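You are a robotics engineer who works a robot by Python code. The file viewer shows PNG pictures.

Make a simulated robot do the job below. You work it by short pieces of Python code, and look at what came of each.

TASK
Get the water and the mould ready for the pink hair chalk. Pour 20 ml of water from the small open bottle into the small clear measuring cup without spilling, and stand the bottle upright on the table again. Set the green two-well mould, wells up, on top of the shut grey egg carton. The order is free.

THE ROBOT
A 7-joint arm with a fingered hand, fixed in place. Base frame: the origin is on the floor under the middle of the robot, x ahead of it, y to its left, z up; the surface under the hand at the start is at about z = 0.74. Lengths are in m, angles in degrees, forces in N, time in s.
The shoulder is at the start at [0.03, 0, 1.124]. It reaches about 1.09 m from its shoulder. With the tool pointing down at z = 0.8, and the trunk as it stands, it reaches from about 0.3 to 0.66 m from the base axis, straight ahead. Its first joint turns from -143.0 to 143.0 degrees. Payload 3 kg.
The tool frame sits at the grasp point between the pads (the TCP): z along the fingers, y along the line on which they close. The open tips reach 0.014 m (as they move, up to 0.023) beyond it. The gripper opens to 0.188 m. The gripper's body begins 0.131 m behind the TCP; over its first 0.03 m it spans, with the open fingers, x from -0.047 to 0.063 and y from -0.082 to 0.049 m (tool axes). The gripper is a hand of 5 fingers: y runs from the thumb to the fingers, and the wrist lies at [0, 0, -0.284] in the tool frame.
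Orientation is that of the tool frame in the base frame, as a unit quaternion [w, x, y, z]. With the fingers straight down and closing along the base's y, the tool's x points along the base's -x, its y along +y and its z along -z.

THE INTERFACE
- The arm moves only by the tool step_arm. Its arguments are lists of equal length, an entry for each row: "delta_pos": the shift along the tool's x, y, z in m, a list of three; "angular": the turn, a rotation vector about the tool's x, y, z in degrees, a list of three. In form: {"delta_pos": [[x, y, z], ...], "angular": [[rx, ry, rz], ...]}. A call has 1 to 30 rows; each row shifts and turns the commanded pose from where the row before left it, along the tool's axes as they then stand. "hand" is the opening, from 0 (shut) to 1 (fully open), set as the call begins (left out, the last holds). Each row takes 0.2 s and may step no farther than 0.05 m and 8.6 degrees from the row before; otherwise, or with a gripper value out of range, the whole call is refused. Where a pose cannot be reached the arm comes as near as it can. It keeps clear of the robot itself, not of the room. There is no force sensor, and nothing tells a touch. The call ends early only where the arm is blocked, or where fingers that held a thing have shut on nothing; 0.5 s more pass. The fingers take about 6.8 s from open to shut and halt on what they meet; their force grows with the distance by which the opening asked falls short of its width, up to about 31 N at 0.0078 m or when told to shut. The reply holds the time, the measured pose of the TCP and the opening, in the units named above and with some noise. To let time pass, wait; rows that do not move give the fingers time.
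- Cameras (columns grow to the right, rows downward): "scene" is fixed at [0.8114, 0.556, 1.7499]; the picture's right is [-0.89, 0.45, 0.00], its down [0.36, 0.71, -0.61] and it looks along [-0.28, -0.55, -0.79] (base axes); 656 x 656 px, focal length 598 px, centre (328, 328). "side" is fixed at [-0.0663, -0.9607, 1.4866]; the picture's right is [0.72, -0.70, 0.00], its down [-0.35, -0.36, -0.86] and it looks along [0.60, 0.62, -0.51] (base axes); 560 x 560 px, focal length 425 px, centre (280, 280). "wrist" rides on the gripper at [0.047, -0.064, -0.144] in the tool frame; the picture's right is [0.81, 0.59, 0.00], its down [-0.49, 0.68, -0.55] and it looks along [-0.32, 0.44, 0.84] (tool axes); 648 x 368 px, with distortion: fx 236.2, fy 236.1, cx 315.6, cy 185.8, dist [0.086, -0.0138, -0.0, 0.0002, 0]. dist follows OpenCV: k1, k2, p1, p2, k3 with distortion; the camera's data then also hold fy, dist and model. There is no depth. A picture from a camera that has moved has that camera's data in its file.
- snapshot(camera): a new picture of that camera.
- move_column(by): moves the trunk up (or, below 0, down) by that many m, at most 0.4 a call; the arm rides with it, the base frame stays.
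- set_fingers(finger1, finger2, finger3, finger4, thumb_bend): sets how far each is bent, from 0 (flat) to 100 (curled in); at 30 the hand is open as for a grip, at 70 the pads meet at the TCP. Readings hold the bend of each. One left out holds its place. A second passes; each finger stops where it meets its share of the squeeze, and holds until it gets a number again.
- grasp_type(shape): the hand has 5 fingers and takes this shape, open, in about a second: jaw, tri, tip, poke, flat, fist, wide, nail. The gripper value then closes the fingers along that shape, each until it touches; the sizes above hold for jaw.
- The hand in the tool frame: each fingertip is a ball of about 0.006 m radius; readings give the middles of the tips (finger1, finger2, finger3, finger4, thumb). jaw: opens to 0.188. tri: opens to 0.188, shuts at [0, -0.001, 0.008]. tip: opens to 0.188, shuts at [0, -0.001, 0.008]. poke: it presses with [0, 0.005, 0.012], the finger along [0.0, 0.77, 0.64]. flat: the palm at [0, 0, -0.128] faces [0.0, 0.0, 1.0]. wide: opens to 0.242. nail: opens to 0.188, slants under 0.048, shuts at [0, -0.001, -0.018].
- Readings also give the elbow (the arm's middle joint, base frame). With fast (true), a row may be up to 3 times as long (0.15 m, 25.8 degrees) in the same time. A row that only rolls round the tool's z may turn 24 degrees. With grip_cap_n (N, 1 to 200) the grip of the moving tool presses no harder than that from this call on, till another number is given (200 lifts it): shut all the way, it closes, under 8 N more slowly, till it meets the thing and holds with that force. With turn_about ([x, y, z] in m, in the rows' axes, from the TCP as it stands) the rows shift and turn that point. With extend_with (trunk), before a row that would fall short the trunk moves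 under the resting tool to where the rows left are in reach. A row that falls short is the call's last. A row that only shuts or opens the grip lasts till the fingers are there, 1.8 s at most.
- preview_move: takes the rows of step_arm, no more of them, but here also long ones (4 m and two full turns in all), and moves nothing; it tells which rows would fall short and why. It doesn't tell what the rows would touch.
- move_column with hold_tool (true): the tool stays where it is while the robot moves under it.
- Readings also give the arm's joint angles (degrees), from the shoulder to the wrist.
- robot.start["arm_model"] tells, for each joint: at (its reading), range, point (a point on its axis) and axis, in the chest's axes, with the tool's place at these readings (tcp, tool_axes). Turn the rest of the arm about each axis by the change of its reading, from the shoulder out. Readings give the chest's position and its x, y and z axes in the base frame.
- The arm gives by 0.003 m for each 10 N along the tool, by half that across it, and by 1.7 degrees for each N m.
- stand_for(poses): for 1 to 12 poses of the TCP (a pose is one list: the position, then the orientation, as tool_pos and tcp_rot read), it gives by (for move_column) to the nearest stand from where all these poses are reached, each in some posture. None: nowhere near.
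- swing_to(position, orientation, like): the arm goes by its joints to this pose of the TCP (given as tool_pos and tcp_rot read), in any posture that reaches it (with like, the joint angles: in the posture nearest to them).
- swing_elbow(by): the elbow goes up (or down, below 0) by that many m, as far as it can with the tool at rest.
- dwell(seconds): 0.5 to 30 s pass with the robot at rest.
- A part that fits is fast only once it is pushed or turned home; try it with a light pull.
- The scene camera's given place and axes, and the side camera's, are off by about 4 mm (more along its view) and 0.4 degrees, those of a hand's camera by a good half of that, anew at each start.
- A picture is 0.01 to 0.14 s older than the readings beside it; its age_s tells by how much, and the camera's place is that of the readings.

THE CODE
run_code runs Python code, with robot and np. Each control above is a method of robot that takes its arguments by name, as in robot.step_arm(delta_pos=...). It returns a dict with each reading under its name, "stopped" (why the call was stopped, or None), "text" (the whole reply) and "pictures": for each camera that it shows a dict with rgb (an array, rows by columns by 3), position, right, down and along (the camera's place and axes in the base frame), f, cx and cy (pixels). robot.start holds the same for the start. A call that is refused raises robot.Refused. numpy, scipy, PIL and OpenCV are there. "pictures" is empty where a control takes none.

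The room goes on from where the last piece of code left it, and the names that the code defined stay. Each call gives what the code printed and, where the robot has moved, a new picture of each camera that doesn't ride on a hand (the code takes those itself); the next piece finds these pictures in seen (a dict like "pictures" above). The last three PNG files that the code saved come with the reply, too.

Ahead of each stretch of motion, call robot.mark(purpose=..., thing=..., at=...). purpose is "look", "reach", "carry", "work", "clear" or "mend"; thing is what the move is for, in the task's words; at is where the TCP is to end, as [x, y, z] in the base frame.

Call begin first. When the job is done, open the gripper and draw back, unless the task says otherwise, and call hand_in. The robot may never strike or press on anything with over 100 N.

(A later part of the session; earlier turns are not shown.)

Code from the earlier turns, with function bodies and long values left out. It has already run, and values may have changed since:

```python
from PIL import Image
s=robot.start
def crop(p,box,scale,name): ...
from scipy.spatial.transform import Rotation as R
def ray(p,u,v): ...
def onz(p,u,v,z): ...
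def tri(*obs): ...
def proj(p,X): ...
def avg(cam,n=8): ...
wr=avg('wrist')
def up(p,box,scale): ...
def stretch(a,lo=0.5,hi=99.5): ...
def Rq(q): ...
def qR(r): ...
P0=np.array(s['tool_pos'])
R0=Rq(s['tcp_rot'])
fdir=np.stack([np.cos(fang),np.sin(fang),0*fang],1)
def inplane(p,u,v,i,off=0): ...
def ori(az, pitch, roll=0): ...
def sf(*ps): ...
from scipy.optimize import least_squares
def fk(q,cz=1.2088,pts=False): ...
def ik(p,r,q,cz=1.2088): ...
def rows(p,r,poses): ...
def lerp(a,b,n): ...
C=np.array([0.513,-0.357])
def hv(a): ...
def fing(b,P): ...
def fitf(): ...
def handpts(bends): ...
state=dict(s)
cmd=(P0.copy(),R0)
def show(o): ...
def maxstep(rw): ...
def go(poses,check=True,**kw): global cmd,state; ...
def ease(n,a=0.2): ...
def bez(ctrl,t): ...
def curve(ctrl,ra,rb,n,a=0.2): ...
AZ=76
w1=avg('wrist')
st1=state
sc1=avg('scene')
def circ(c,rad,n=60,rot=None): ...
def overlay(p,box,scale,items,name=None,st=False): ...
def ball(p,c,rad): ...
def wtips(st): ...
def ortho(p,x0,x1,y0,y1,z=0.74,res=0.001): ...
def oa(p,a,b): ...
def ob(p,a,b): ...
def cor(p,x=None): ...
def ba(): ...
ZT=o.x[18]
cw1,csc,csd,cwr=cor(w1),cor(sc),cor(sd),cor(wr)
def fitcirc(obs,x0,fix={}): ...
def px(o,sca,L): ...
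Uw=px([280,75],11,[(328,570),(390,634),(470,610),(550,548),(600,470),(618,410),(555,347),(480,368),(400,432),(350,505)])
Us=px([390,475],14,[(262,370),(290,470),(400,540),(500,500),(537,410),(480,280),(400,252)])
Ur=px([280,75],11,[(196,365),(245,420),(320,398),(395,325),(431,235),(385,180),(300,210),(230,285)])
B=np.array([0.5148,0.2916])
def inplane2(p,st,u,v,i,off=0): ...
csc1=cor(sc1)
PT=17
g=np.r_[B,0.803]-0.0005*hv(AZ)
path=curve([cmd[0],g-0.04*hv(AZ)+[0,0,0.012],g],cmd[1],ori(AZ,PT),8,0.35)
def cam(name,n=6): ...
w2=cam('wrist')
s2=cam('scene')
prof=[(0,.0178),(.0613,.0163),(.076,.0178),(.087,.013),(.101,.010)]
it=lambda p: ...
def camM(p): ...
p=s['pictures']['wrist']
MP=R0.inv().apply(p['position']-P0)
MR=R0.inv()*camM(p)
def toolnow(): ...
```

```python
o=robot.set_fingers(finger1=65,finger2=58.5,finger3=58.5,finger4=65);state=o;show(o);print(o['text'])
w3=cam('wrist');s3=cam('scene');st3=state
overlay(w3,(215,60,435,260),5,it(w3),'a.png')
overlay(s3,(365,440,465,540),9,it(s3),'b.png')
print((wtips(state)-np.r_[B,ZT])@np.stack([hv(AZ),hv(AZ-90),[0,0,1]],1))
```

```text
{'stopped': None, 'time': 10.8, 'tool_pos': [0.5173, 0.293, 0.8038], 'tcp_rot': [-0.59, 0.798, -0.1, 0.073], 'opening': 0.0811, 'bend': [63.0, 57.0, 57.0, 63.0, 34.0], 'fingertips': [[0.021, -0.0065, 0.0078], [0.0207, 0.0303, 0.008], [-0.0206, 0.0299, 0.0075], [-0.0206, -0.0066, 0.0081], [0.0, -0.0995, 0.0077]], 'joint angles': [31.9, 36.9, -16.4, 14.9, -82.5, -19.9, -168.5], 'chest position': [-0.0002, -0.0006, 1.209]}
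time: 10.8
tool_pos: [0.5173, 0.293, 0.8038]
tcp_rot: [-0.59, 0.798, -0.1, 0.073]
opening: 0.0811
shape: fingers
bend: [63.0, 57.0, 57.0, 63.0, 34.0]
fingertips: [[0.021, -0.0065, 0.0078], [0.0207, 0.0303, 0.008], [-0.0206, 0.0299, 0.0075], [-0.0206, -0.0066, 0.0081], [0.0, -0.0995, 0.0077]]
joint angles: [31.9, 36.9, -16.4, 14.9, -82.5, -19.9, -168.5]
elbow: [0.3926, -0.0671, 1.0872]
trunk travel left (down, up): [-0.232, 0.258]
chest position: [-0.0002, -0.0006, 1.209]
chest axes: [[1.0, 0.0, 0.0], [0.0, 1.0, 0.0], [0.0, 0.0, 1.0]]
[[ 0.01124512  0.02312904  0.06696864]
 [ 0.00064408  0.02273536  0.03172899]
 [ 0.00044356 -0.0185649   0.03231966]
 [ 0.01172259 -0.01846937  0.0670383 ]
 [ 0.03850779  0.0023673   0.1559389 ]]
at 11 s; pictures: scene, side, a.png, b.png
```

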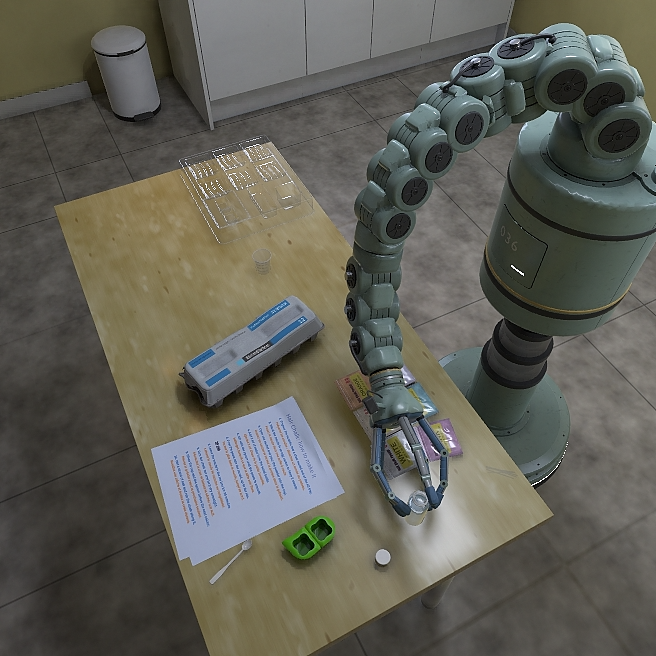

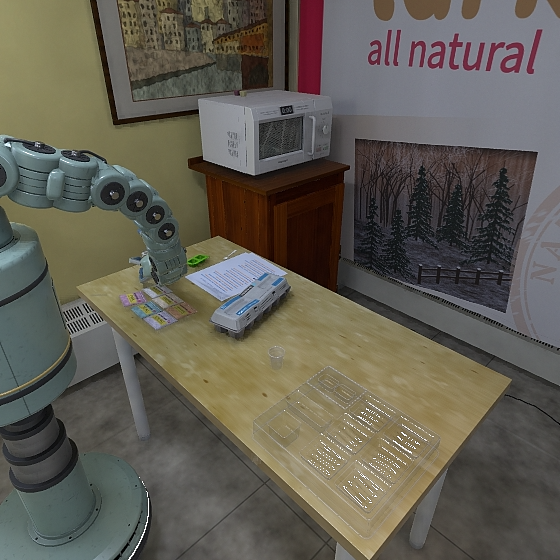

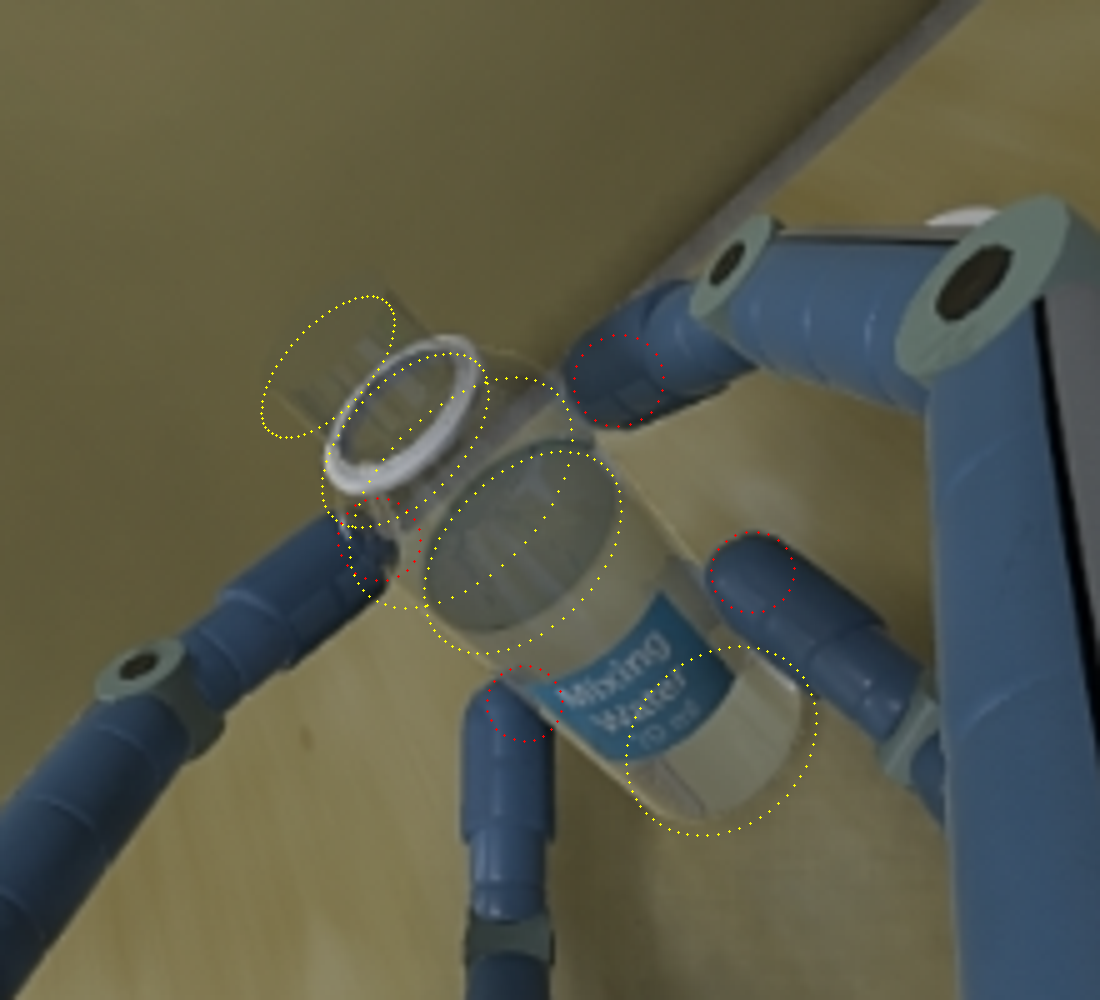

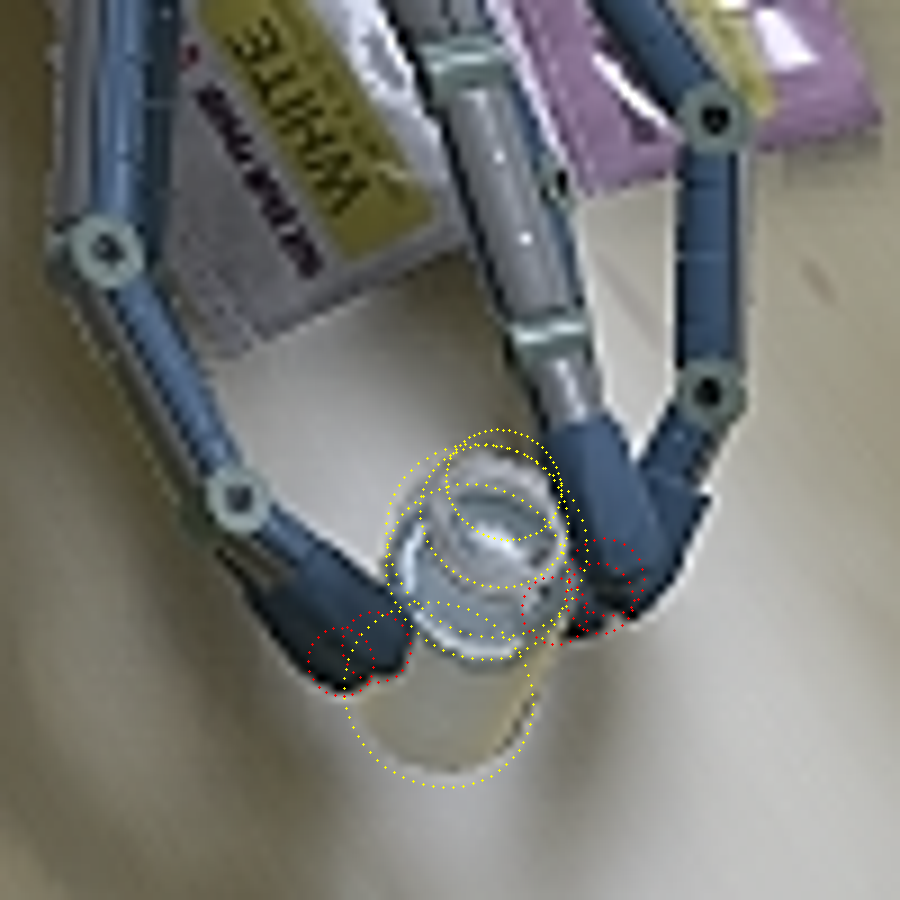

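```python
G_cmd=cmd
C=np.array([0.5145,-0.3565])
robot.mark(purpose='carry',thing='small open bottle',at=[0.505,-0.315,0.86])
path=curve([cmd[0],cmd[0]+[0,0,0.06]],cmd[1],ori(AZ,15),6,0.4)
o=go(path)
w4=cam('wrist');s4=cam('scene');st4=state
Image.fromarray(np.hstack([stretch(up(w,(260,105,390,235),7)) for w in (w2,w4)])).save('a.png')
Image.fromarray(np.hstack([stretch(up(w,(260,105,390,235),7)) for w in (w3,)])).save('b.png')
```

```text
{'stopped': None, 'time': 12.5, 'tool_pos': [0.5162, 0.2925, 0.8643], 'tcp_rot': [-0.604, 0.787, -0.098, 0.075], 'opening': 0.0812, 'bend': [64.0, 57.0, 57.0, 63.0, 34.0], 'fingertips': [[0.0201, -0.0059, 0.0089], [0.0208, 0.0283, 0.0083], [-0.0214, 0.0285, 0.0092], [-0.0204, -0.0056, 0.0094], [0.0, -0.0995, 0.0077]], 'joint angles': [33.9, 33.0, -20.3, 18.0, -73.3, -22.0, -170.8], 'chest position': [-0.0002, -0.0005, 1.209]}
err mm [1.5 1.4 1.3] deg [ 0.01  0.02 -0.18]
at 12 s; pictures: scene, side, a.png, b.png
```

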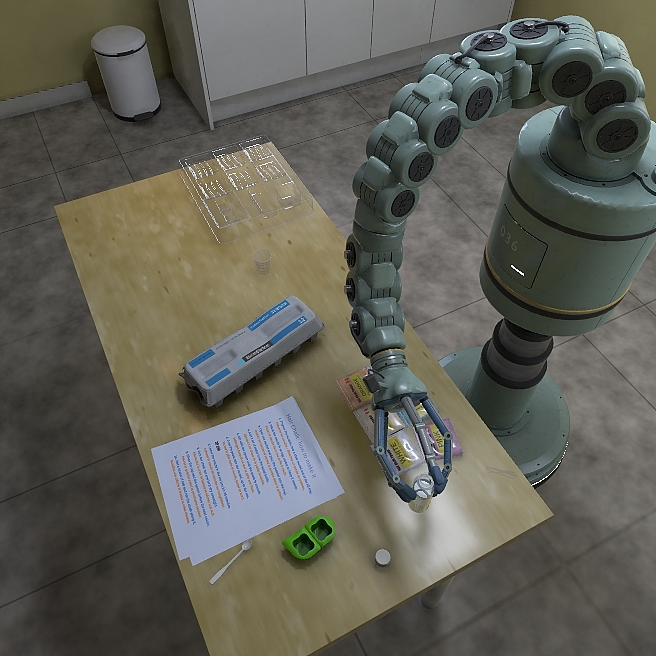

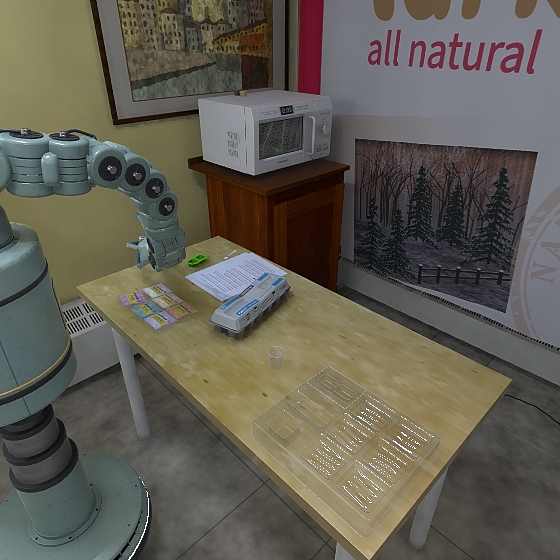

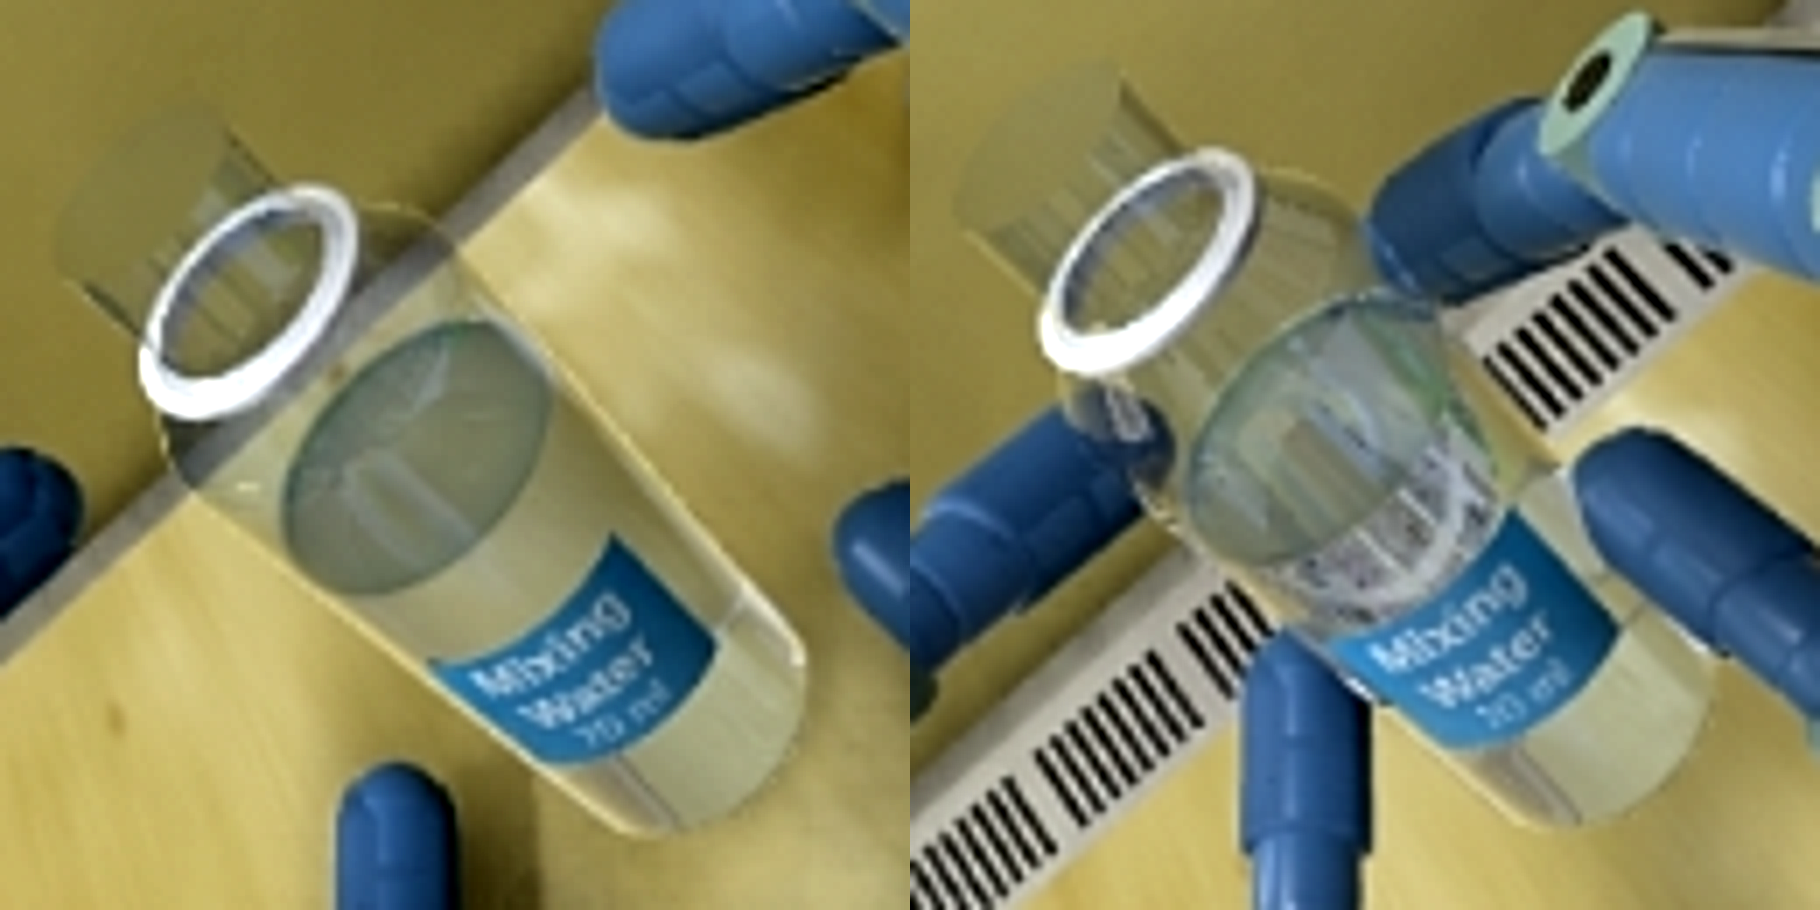

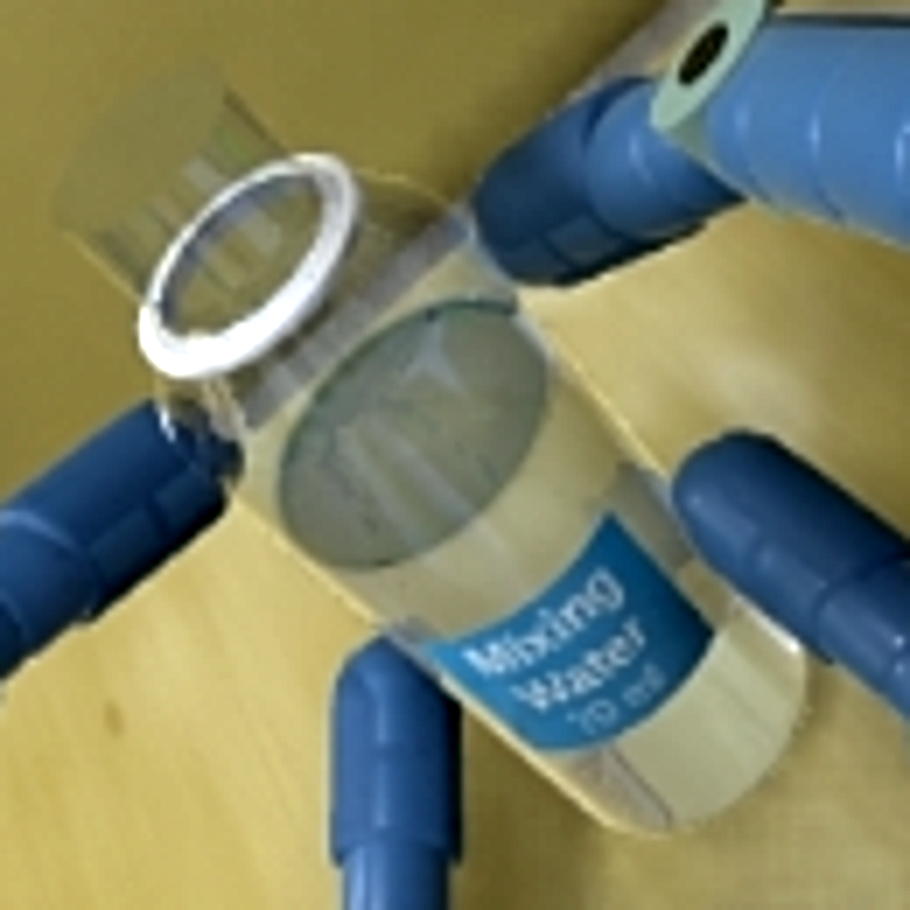

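```python
O=[260,105]
def dcirc(p,X,U):
    c=proj(p,X);e=[]
    for u in U:
        j=np.argmin(np.linalg.norm(c[:-1]-u,axis=1));t=c[j+1]-c[j];e.append(np.array([t[1],-t[0]])@(u-c[j])/np.linalg.norm(t))
    return np.array(e)
ring2=px(O,7,[(138,368),(150,402),(190,420),(250,402),(320,335),(357,240),(345,200),(308,184),(245,208),(172,283)])
base2=px(O,7,[(655,838),(720,820),(775,770),(806,690)])
lab2=px(O,7,[(612,531),(718,644),(431,659),(470,683),(655,642)])
wat2=px(O,7,[(281,515),(300,570),(360,596),(440,572),(520,490),(551,400),(470,320),(390,350),(315,425)])
mouth2=px(O,7,[(53,245),(75,185),(125,125),(185,99),(215,112),(62,272)])
print('ring',fitcirc([(w2,ring2),(cw1,Ur)],[*B,.827,.013]),fitcirc([(w2,ring2)],[*B,.827,.013],{1:B[1]}))
print('water',fitcirc([(w2,wat2),(cw1,Uw),(csc,Us)],[*B,.8,.016]),fitcirc([(w2,wat2)],[*B,.8,.016],{1:B[1]}))
print('mouth',fitcirc([(w2,mouth2)],[*B,.842,.01],{1:B[1]}))
print('base',fitcirc([(w2,base2)],[*B,.742,.016],{0:B[0]-.0002,1:B[1]}))
def oncyl(p,u,rad):
    o,d=ray(p,*u);oo=o[:2]-B;a=d[:2]@d[:2];b=oo@d[:2];c=oo@oo-rad**2;t=(-b-np.sqrt(max(b*b-a*c,0)))/a;return o+t*d-np.r_[B,ZT]
LAB=np.array([oncyl(w2,u,.0175) for u in lab2]);print(LAB.round(4))
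# cup
cr_w=px([259,85],14,np.array([(1076,255),(1110,140),(1250,82),(1370,128),(1450,290),(1400,425),(1280,469),(1140,405)])-[1008,0])
cr_sc=px([244,242],14,[(117,195),(160,125),(260,95),(345,118),(386,180),(340,255),(245,287),(160,265)])
cr_sd=px([258,338],14,np.array([(650,195),(690,138),(765,118),(840,140),(876,195),(840,252),(765,273),(690,255)])-[504,0])
print('cup rim',fitcirc([(cwr,cr_w),(csc,cr_sc),(csd,cr_sd)],[*C,.785,.021]))
cb_w=px([259,85],14,np.array([(1188,150),(1215,245),(1270,300),(1340,320),(1400,305)])-[1008,0])
print('cup bottom',fitcirc([(cwr,cb_w)],[*C,.742,.015],{0:C[0],1:C[1],2:.742}))
cupit=[(circ([*C,.7853],.0213),(255,0,0)),(circ([*C,ZT],.016),(255,0,0))]
Image.fromarray(np.hstack([overlay(csc,(244,242,280,280),14,cupit,st=True),overlay(csd,(258,338,294,376),14,cupit,st=True),overlay(cwr,(259,85,295,123),14,cupit,st=True)])).save('c.png')
```

```text
ring (array([0.5148, 0.2905, 0.8288, 0.0124]), 0.48) (array([0.5146, 0.2916, 0.8282, 0.0123]), 0.26)
water (array([0.5148, 0.2917, 0.8022, 0.016 ]), 0.56) (array([0.5148, 0.2916, 0.8024, 0.0158]), 0.19)
mouth (array([0.515 , 0.2916, 0.8432, 0.009 ]), 0.16)
base (array([0.5146, 0.2916, 0.7454, 0.0171]), 0.09)
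[[ 0.0099 -0.0144  0.0498]
 [ 0.0097 -0.0146  0.0264]
 [-0.0115 -0.0132  0.0515]
 [-0.0108 -0.0138  0.046 ]
 [ 0.0054 -0.0166  0.0357]]
cup rim (array([ 0.5147, -0.3561,  0.7856,  0.0209]), 0.16)
cup bottom (array([ 0.5145, -0.3565,  0.742 ,  0.0157]), 0.66)
at 12 s; pictures: c.png
```

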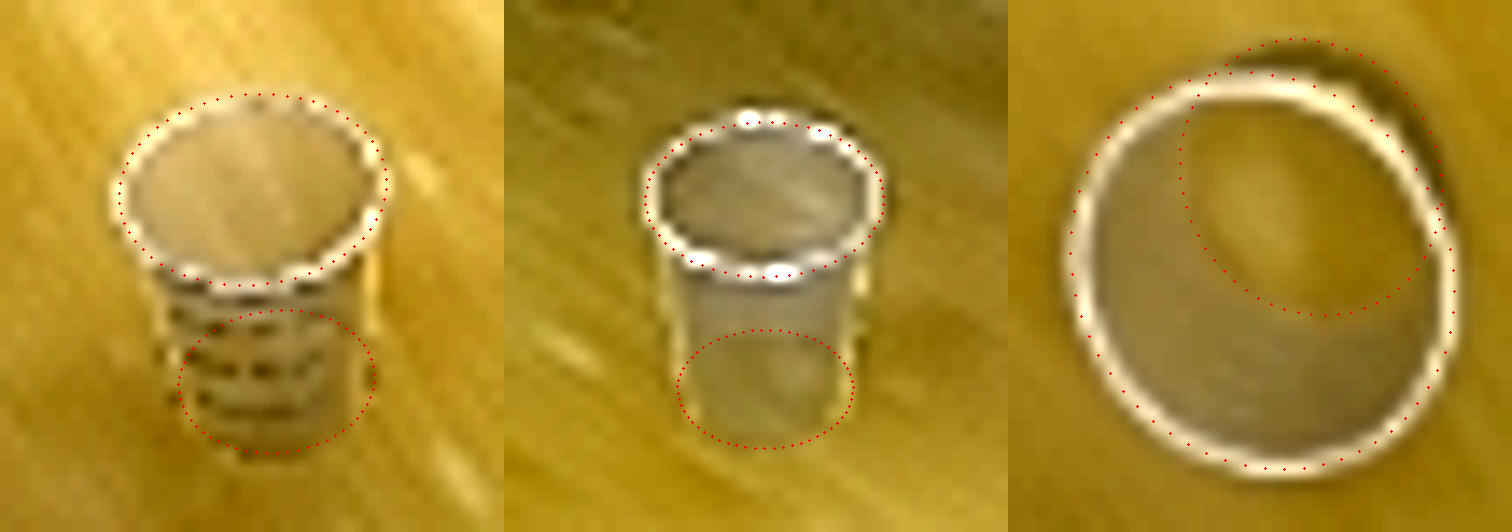

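```python
C=np.array([0.5147,-0.3561]);ZR=0.7856
HR,HM=0.8282-ZT,0.8432-ZT
def fitb(p,ring,base,lab,mouth,x0,r0):
    def f(x):
        r=R.from_rotvec(x[3:])*r0;T=lambda X:r.apply(X)+x[:3]
        e=[dcirc(p,T(circ([0,0,HR],.0123,361)),ring),dcirc(p,T(circ([0,0,.0047],.0171,361)),base),dcirc(p,T(circ([0,0,HM],.009,361)),mouth)*.7]
        for i,u in lab.items():e.append(proj(p,T(LAB[i]))[0]-u)
        return np.concatenate(e)
    o=least_squares(f,np.r_[x0,0,0,0],x_scale=[.001]*3+[.02]*3);return o.x[:3],R.from_rotvec(o.x[3:])*r0,np.sqrt(np.mean(o.fun**2))
d=np.array([910,0])
ring4=px(O,7,np.array([(1038,328),(1050,360),(1088,375),(1150,355),(1220,290),(1258,200),(1246,163),(1212,148),(1150,167),(1075,240)])-d)
base4=px(O,7,np.array([(1568,829),(1630,811),(1685,760),(1714,680)])-d)
lab4=dict(enumerate(px(O,7,np.array([(1510,505),(1621,629),(1326,641),(1366,658),(1553,622)])-d)))
mouth4=px(O,7,np.array([(953,205),(972,145),(1025,88),(1090,61),(1115,72),(963,228)])-d)
bp,br,e=fitb(w4,ring4,base4,lab4,mouth4,np.r_[B,ZT+.06],R.identity());print(bp,np.degrees(br.as_rotvec()),e,br.apply([0,0,1]))
print('water',fitcirc([(w4,px(O,7,np.array([(1186,490),(1205,545),(1260,567),(1340,542),(1420,462),(1450,370),(1372,293),(1290,325),(1218,400)])-d))],[*B,.862,.0158],{3:.0158}))
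MP=np.array([0.0465,-0.0632,-0.144])
tp,tr=toolnow();print(tp,cmd[0])
bT=(tr.inv().apply(bp-tp),tr.inv()*br);print('in tool',bT[0],bT[1].apply([0,0,1]),'mouth',bT[0]+bT[1].apply([0,0,HM]))
prof=[(0.004,.0173),(.078,.0175),(HR,.0123),(HM,.009)]
def bitems(bp,br):return [(br.apply(circ([0,0,z],r))+bp,(255,255,0)) for z,r in prof]
overlay(w4,(260,105,390,235),7,bitems(bp,br),'a.png')
overlay(s4,(385,455,465,535),11,bitems(bp,br)+[(ball(s4,t,.006),(255,0,0)) for t in wtips(state)],'b.png')
print('tips in bottle frame',br.inv().apply(tr.apply(state['fingertips'])+tp-bp).round(4))
# water model
zs=np.arange(0.0015,HM,0.0002);rin=np.interp(zs,[0,.077,.083,.088,HM],[.0162,.0162,.013,.0085,.0085])
def held(tilt,head=0):
    t=np.radians(tilt);lev=HM*np.cos(t)-.0085*np.sin(t)+head
    u=np.clip((zs*np.cos(t)-lev)/np.sin(t)/rin,-1,1);return np.sum(rin**2*(np.arccos(u)-u*np.sqrt(1-u*u)))*.0002*1e6
print('now',np.sum(np.pi*rin[zs<.0615]**2)*200,'full',np.sum(np.pi*rin**2)*200)
print([(t,round(held(t),1)) for t in range(56,92,2)])
```

```text
[0.5164352  0.29160418 0.80360757] [-0.03721611  0.42730574 -0.15501022] 0.3259199374969041 [7.45869190e-03 6.39448482e-04 9.99971979e-01]
water (array([0.5173, 0.291 , 0.8658, 0.0158]), 0.28)
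[0.51643335 0.29197977 0.86412928] [0.51467904 0.29111485 0.863     ]
in tool [0.00021289 0.05856005 0.015287  ] [ 0.00510792 -0.96665699 -0.25602376] mouth [ 0.00073632 -0.04049681 -0.01094869]
tips in bottle frame [[ 0.0215  0.0053  0.064 ]
 [ 0.0201 -0.004   0.0311]
 [-0.0207  0.007   0.0305]
 [-0.0177  0.0155  0.0634]
 [ 0.0071  0.0324  0.1547]]
now 49.46877456048631 full 71.47492364712377
[(56, np.float64(66.9)), (58, np.float64(66.2)), (60, np.float64(65.3)), (62, np.float64(64.4)), (64, np.float64(63.2)), (66, np.float64(61.9)), (68, np.float64(60.3)), (70, np.float64(58.4)), (72, np.float64(56.1)), (74, np.float64(53.1)), (76, np.float64(49.3)), (78, np.float64(44.5)), (80, np.float64(39.2)), (82, np.float64(33.6)), (84, np.float64(28.0)), (86, np.float64(22.4)), (88, np.float64(17.1)), (90, np.float64(12.1))]
at 12 s; pictures: a.png, b.png
```

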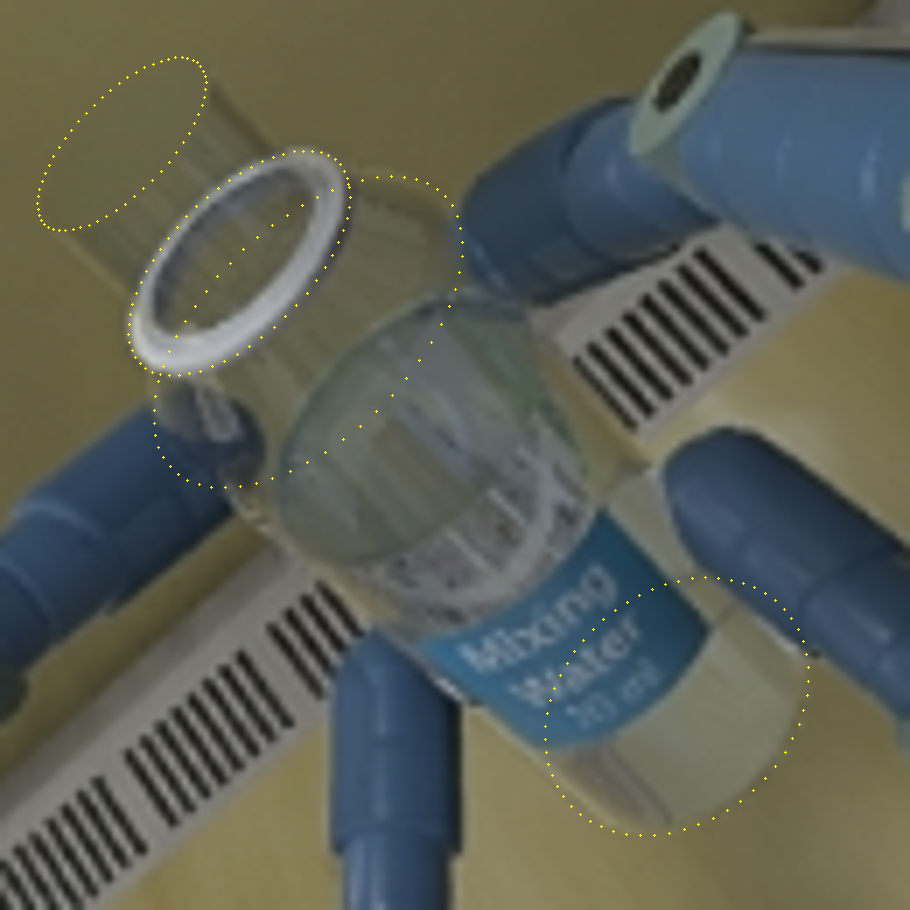

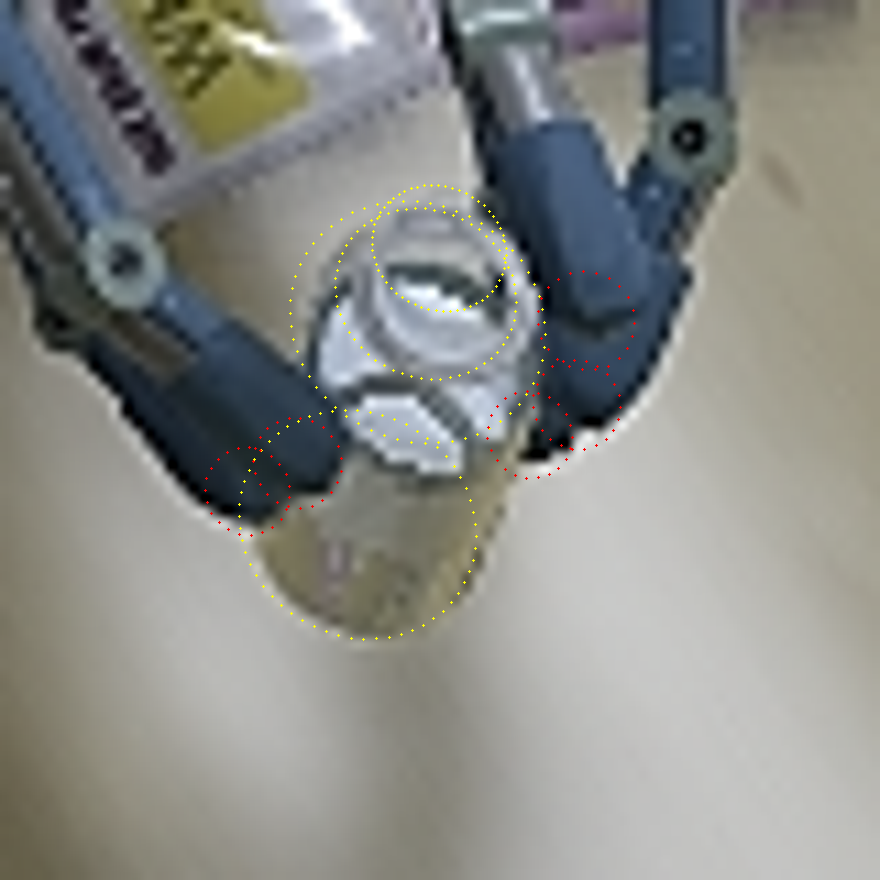

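```python
def fitb2(p,ring,base,lab,mouth,extra,x0,r0):
    def f(x):
        r=R.from_rotvec(x[3:])*r0;T=lambda X:r.apply(X)+x[:3]
        e=[dcirc(p,T(circ([0,0,HR],.0123,361)),ring),dcirc(p,T(circ([0,0,.0047],.0171,361)),base),dcirc(p,T(circ([0,0,HM],.009,361)),mouth)*.7]
        for i,u in lab.items():e.append(proj(p,T(LAB[i]))[0]-u)
        for q,X,u,w in extra:e.append((proj(q,T(np.array(X)))[0]-u)*w)
        return np.concatenate(e)
    o=least_squares(f,np.r_[x0,0,0,0],x_scale=[.001]*3+[.02]*3);return o.x[:3],R.from_rotvec(o.x[3:])*r0,np.sqrt(np.mean(o.fun**2))
bp,br,e=fitb2(w4,ring4,base4,lab4,mouth4,[(s4,[0,0,HR],px([385,455],11,(446,311)),1.2),(s4,[0,0,.0615],px([385,455],11,(424,372)),1.2)],bp,br)
bT=(tr.inv().apply(bp-tp),tr.inv()*br);print(e,bp,br.apply([0,0,1]),'in tool',bT[0],bT[1].apply([0,0,1]),'mouth',bT[0]+bT[1].apply([0,0,HM]))
tb=br.inv().apply(tr.apply(state['fingertips'])+tp-bp);print(np.hypot(tb[:,0],tb[:,1]).round(4),(tb@hv(AZ)).round(4))
print('f1',inplane2(w3,st3,215+975/5,60+283/5,0,.008),inplane2(w4,st4,260+(1587-910)/7,105+82/7,0,.007))
K={0:[(.035,-.141),(.060,-.066),(.046,-.019),(.021,.009)],1:[(.035,-.141),(.066,-.068),(.057,-.021),(.035,.009)],4:[(.035,-.141),(.079,-.077),(.088,-.03),(.1,.008)]};K[3]=K[0];K[2]=K[1]
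HP=np.vstack([(lambda k:k[:,:1]*fdir[i]+k[:,1:]*np.array([0,0,1]))(np.vstack([np.linspace(K[i][j],K[i][j+1],10) for j in range(3)])) for i in range(5)]);HRad=np.tile(np.r_[[.01]*10,[.009]*10,[.0085]*8,.007,.006],5)
BP=np.vstack([circ([0,0,z],np.interp(z,[0,.078,.085,.089,.09,HM],[.0177,.0177,.0125,.0125,.0098,.0098]),24) for z in np.linspace(0,HM,35)])
def allpts():return np.vstack([HP,bT[1].apply(BP)+bT[0],[[.047,-.064,-.144],[0,0,-.15]]]),np.r_[HRad,np.zeros(len(BP)),.025,.05]
cc=np.array([0.632,-0.133]);ca=hv(14.7)[:2];cn=hv(104.7)[:2]
def clear(p,r):
    X,rad=allpts();X=r.apply(X)+p
    rho=np.linalg.norm(X[:,:2]-C,axis=1);a=np.array([.0165,ZT]);b=np.array([.022,ZR+.001]);Q=np.stack([rho,X[:,2]],1)
    t=np.clip((Q-a)@(b-a)/((b-a)@(b-a)),0,1);dc=np.linalg.norm(Q-a-t[:,None]*(b-a),axis=1)-rad
    q=np.stack([np.abs((X[:,:2]-cc)@ca)-.155,np.abs((X[:,:2]-cc)@cn)-.056,X[:,2]-.812],1);dk=np.linalg.norm(np.maximum(q,0),axis=1)-rad
    n=len(HP);return (np.array([dc[:n].min(),dc[n:].min(),(X[:,2]-rad).min()-ZT,dk.min()])*1000).round(1)
from scipy.optimize import brentq
def bax(r):return (r*bT[1]).apply([0,0,1])
def tiltof(r):return np.degrees(np.arccos(bax(r)[2]))
def lipoff(r):
    b=bax(r);dn=np.array([0,0,-1.])+b*b[2];dn/=np.linalg.norm(dn);return r.apply(bT[0])+b*HM+dn*.0087
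AZ2,PT2=12,27
def pourpose(tilt,h,back=0.008,pt=None,sh=(0,0,0)):
    pt=PT2 if pt is None else pt
    r=ori(AZ2,pt,brentq(lambda x:tiltof(ori(AZ2,pt,x))-tilt,5,130));b=bax(r);d=np.r_[b[:2],0]/np.linalg.norm(b[:2])
    return np.r_[C,ZR+h]-back*d-lipoff(r)+sh,r
print('finger-cup, bottle-cup, table, carton')
for pt in (15,27,35):
    for t,h in[(65,.028),(75,.015),(80,.013),(84,.012)]:print(pt,t,h,clear(*pourpose(t,h,pt=pt)))
```

```text
0.5682019721176971 [0.51614133 0.29201276 0.80262358] [0.00755265 0.01591622 0.9998448 ] in tool [-0.00017025  0.05942762  0.0158545 ] [ 0.00145391 -0.97036009 -0.24165923] mouth [-2.12669025e-05 -4.00087114e-02 -8.90919864e-03]
[0.0221 0.0209 0.0213 0.0224 0.0305] [ 0.0088 -0.      0.0013  0.0097  0.0305]
f1 [ 0.0596 -0.0662] [ 0.045  -0.0197]
finger-cup, bottle-cup, table, carton
15 65 0.028 [-3.6  9.9 12.9 19.5]
15 75 0.015 [ 3.1  5.2 13.2 17.7]
15 80 0.013 [ 5.8  5.6 14.  17.8]
15 84 0.012 [ 7.6  5.7 14.3 18.3]
27 65 0.028 [ 0.9 10.  21.5 18.9]
27 75 0.015 [ 6.6  5.3 21.5 17.3]
27 80 0.013 [ 8.7  5.6 21.4 17.6]
27 84 0.012 [10.1  5.7 22.2 18.2]
35 65 0.028 [ 3.2  9.8 21.4 19.3]
35 75 0.015 [ 8.4  5.2 24.7 17.2]
35 80 0.013 [10.2  5.6 26.4 17.6]
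35 84 0.012 [11.4  5.7 27.4 18.2]
at 12 s; pictures: none, as the robot has not moved
```

```python
PT2=30
pp=pourpose(60,.04,.026);print(pp[0],clear(*pp))
end=np.array([pp[0][0],pp[0][1]+0.004,0.868])
ctrl=[cmd[0],[0.53,0.24,0.93],[0.56,-0.05,0.94],[end[0]+.005,end[1]+0.02,0.94],end]
path=[]
for t in ease(26,0.25):
    p=bez(ctrl,t);u=(p[1]-cmd[0][1])/(end[1]-cmd[0][1]);path.append((p,ori(AZ+(AZ2-AZ)*u,15-u)))
print(maxstep(rows(*cmd,path)),np.min([clear(*p) for p in path],0))
X=np.array([cmd[0]]*2+[p[0] for p in path]+[end]);print('acc',np.linalg.norm(np.diff(X,2,axis=0),axis=1).max()/.04)
t=robot.preview_move(**rows(*cmd,path+[pp,pourpose(75,.015),pourpose(88,.012)]))['text'].split('\n')[0];print(t)
assert 'every row' in t and np.min([clear(*p) for p in path])>20
robot.mark(purpose='carry',thing='small open bottle',at=[float(v) for v in end])
o=go(path)
w5=cam('wrist');s5=cam('scene');d5=cam('side');st5=state
def bnow():
    tp,tr=toolnow();return tp+tr.apply(bT[0]),tr*bT[1]
cupit=[(circ([*C,ZR],.0209),(255,0,0)),(circ([*C,ZT],.016),(255,0,0))]
overlay(w5,(0,0,648,368),2,cupit,'a.png')
overlay(w5,(260,105,390,235),7,bitems(*bnow()),'b.png')
```

```text
[ 0.49932715 -0.29187669  0.81298361] [16.7 28.3 25.9  4.2]
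(np.float64(0.041259231674309435), np.float64(4.553408820439794)) [40.6 36.3 61.5 29.7]
acc 0.20871764562655715
every row is in reach
{'stopped': None, 'time': 17.9, 'tool_pos': [0.501, -0.2873, 0.8698], 'tcp_rot': [-0.478, 0.611, -0.499, 0.387], 'opening': 0.0812, 'bend': [64.0, 57.0, 57.0, 63.0, 34.0], 'fingertips': [[0.0201, -0.0059, 0.0089], [0.0208, 0.0283, 0.0083], [-0.0214, 0.0285, 0.0092], [-0.0204, -0.0056, 0.0094], [0.0, -0.0995, 0.0077]], 'joint angles': [106.5, 33.4, -26.3, 18.3, -69.3, -21.5, -173.0], 'chest position': [-0.0, -0.0007, 1.2087]}
err mm [1.7 0.6 1.8] deg [ 0.21  0.16 -0.29]
at 18 s; pictures: scene, side, a.png, b.png
```

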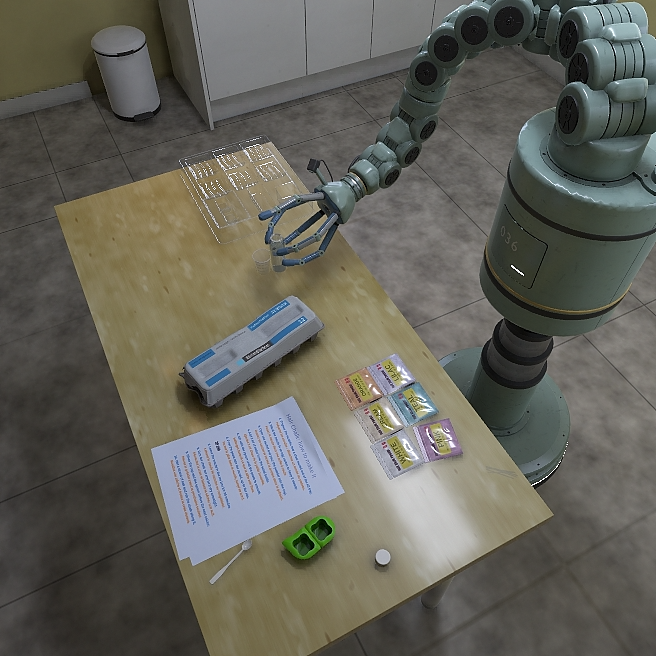

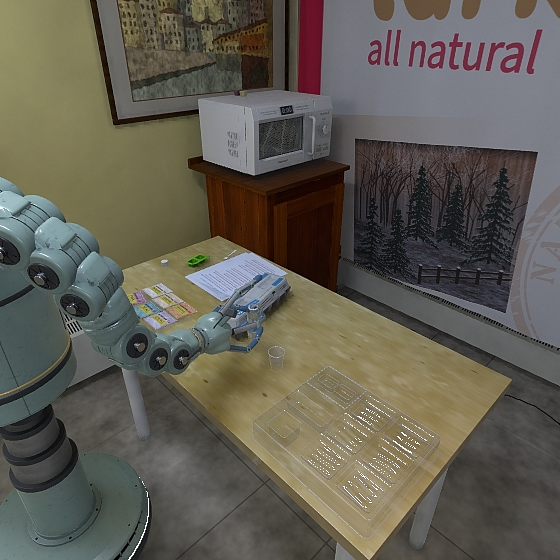

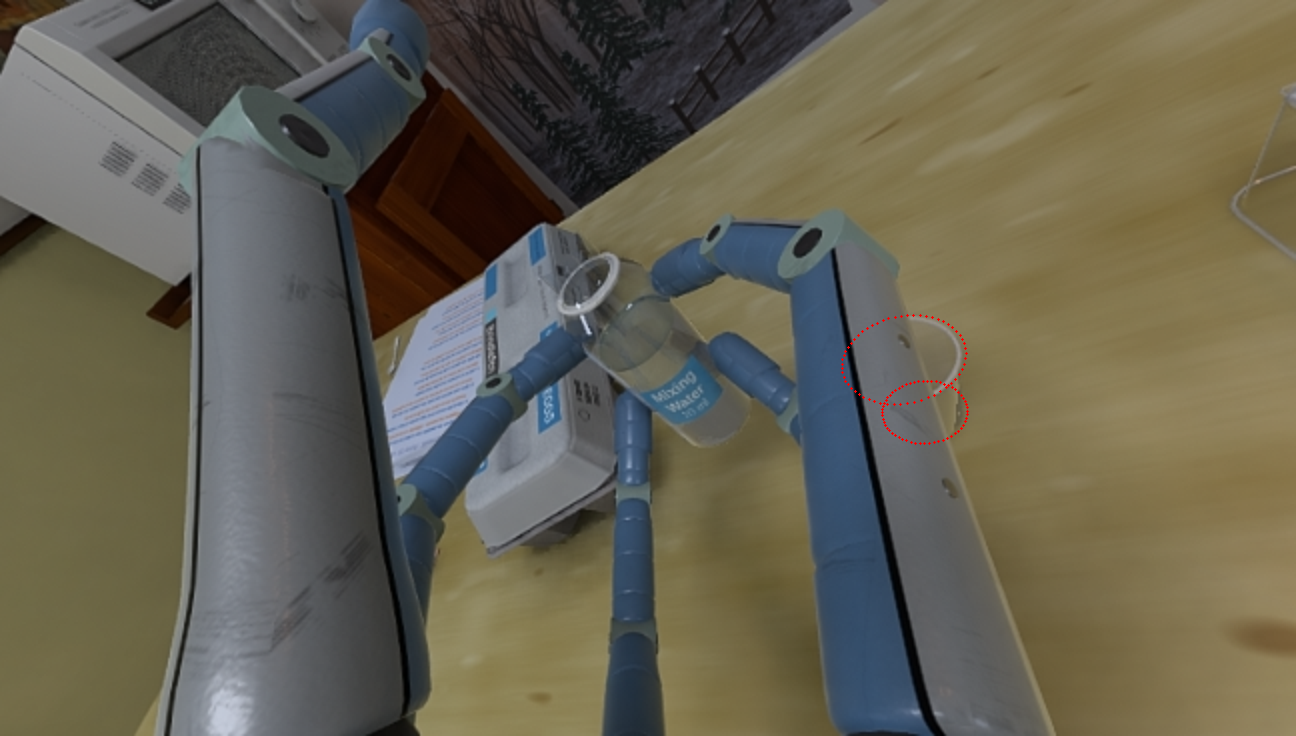

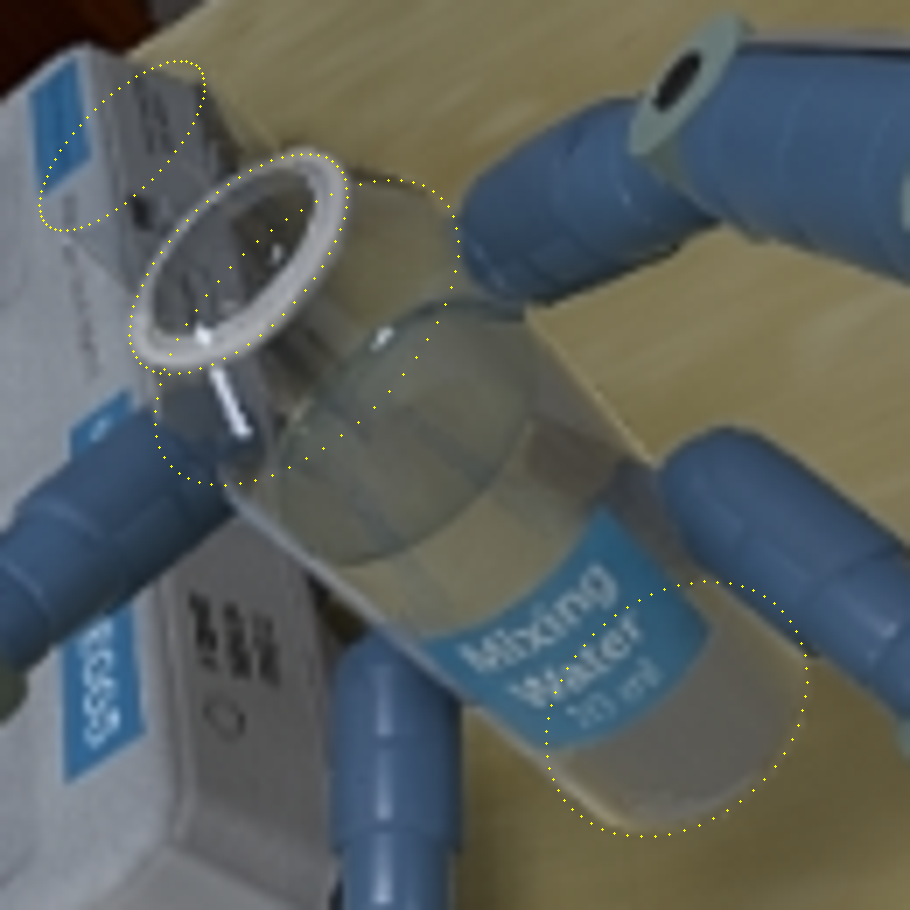

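```python
bi=bitems(*bnow())
overlay(d5,(225,285,305,380),11,bi+cupit,'a.png')
overlay(s5,(240,200,320,290),11,bi+cupit,'b.png')
print(toolnow()[0]-cmd[0])
def tiltpath(pp,n=16):
    a=cmd;return curve([a[0],a[0]*.5+pp[0]*.5+[0,-.004,.012],pp[0]],a[1],pp[1],n,0.35)
for t,h,b in[(66,.036,.018),(66,.03,.018),(68,.03,.016),(68,.026,.015)]:
    pp=pourpose(t,h,b);print(t,h,b,clear(*pp),np.min([clear(*p) for p in tiltpath(pp)],0),maxstep(rows(*cmd,tiltpath(pp))))
print('carton flange',tri((w5,488/2,553/2),(csc,160+821/5,220+524/5),(csd,110+597/6,230+545/6)),tri((cwr,666/2,325/2),(csd,110+765/6,230+612/6)))
```

```text
[-0.00016006  0.00156182  0.00082989]
66 0.036 0.018 [11.9 22.5 31.   8.6] [11.9 22.5 31.   8.6] (np.float64(0.006281636229646563), np.float64(6.865787962296717))
66 0.03 0.018 [11.  18.4 25.   8.6] [10.3 18.4 25.   8.6] (np.float64(0.006843029015553052), np.float64(6.865787962296717))
68 0.03 0.016 [10.2 17.7 28.2 10.1] [ 9.7 17.7 28.2 10.1] (np.float64(0.00673221072518134), np.float64(7.081415640243062))
68 0.026 0.015 [ 9.5 14.5 24.2 11.1] [ 7.9 14.5 24.2 11.1] (np.float64(0.007116691963108648), np.float64(7.081415640243062))
carton flange (array([ 0.47780638, -0.12176938,  0.77991495]), [0.001276516039853201, 0.000581418530736962, 0.0014496150161610666]) (array([ 0.50140746, -0.21778288,  0.77941483]), [3.438701047959989e-05, 3.4387010479497994e-05])
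at 18 s; pictures: a.png, b.png
```

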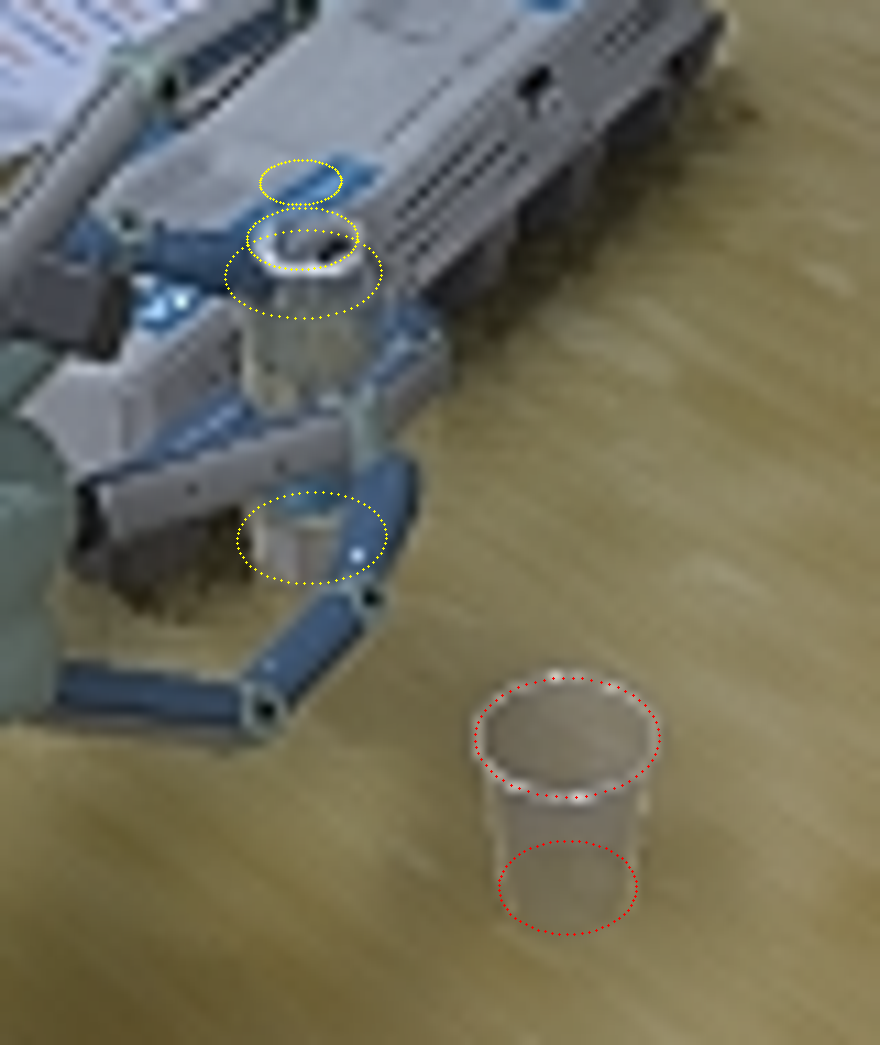

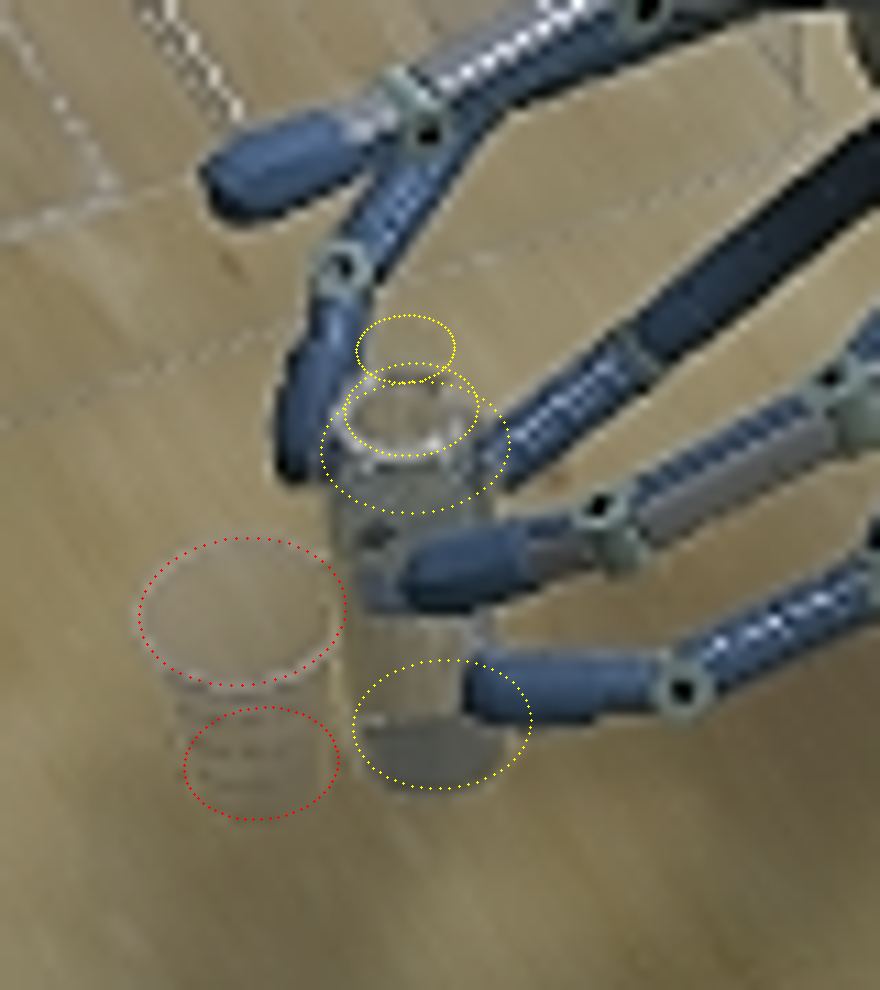

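```python
pp=pourpose(53,.054,.026)
path=curve([cmd[0],cmd[0]*.5+pp[0]*.5+[0,-.004,.006],pp[0]],cmd[1],pp[1],13,0.35)
print(pp[0],np.min([clear(*p) for p in path],0),maxstep(rows(*cmd,path)))
assert np.min([clear(*p) for p in path])>5
robot.mark(purpose='work',thing='pour water from the small open bottle into the small clear measuring cup',at=[float(v) for v in pourpose(83,.013)[0]])
o=go(path)
def look(n=6):
    global W,S,D,bi
    W=cam('wrist',n);S=cam('scene',n);D=cam('side',n);bi=bitems(*bnow())
    tp,tr=toolnow();print('tilt',round(tiltof(tr),2),'lip-rim centre mm',((tp+lipoff(tr)-np.r_[C,ZR])*1000).round(1),'clear',clear(tp,tr))
look();w6=W
overlay(W,(240,20,460,240),5,[],'a.png')
overlay(W,(240,20,460,240),5,bi+cupit,'b.png')
```

```text
[ 0.49511593 -0.29495385  0.82220451] [20.7 35.8 30.  11.5] (np.float64(0.0060205125618720025), np.float64(6.722533407152725))
{'stopped': None, 'time': 20.8, 'tool_pos': [0.4966, -0.295, 0.8227], 'tcp_rot': [0.489, -0.344, 0.795, -0.101], 'opening': 0.0812, 'bend': [64.0, 57.0, 57.0, 64.0, 34.0], 'fingertips': [[0.0201, -0.0059, 0.0089], [0.0208, 0.0283, 0.0083], [-0.0214, 0.0285, 0.0092], [-0.0204, -0.0056, 0.0094], [0.0, -0.0995, 0.0077]], 'joint angles': [90.0, 29.5, -21.9, 21.0, -61.9, -19.1, -117.4], 'chest position': [-0.0003, -0.0006, 1.2087]}
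err mm [ 1.5 -0.   0.5] deg [-0.07  0.07 -0.24]
tilt 53.09 lip-rim centre mm [-8.4 23.5 51.8] clear [19.  33.4 28.  12.9]
at 21 s; pictures: scene, side, a.png, b.png
```

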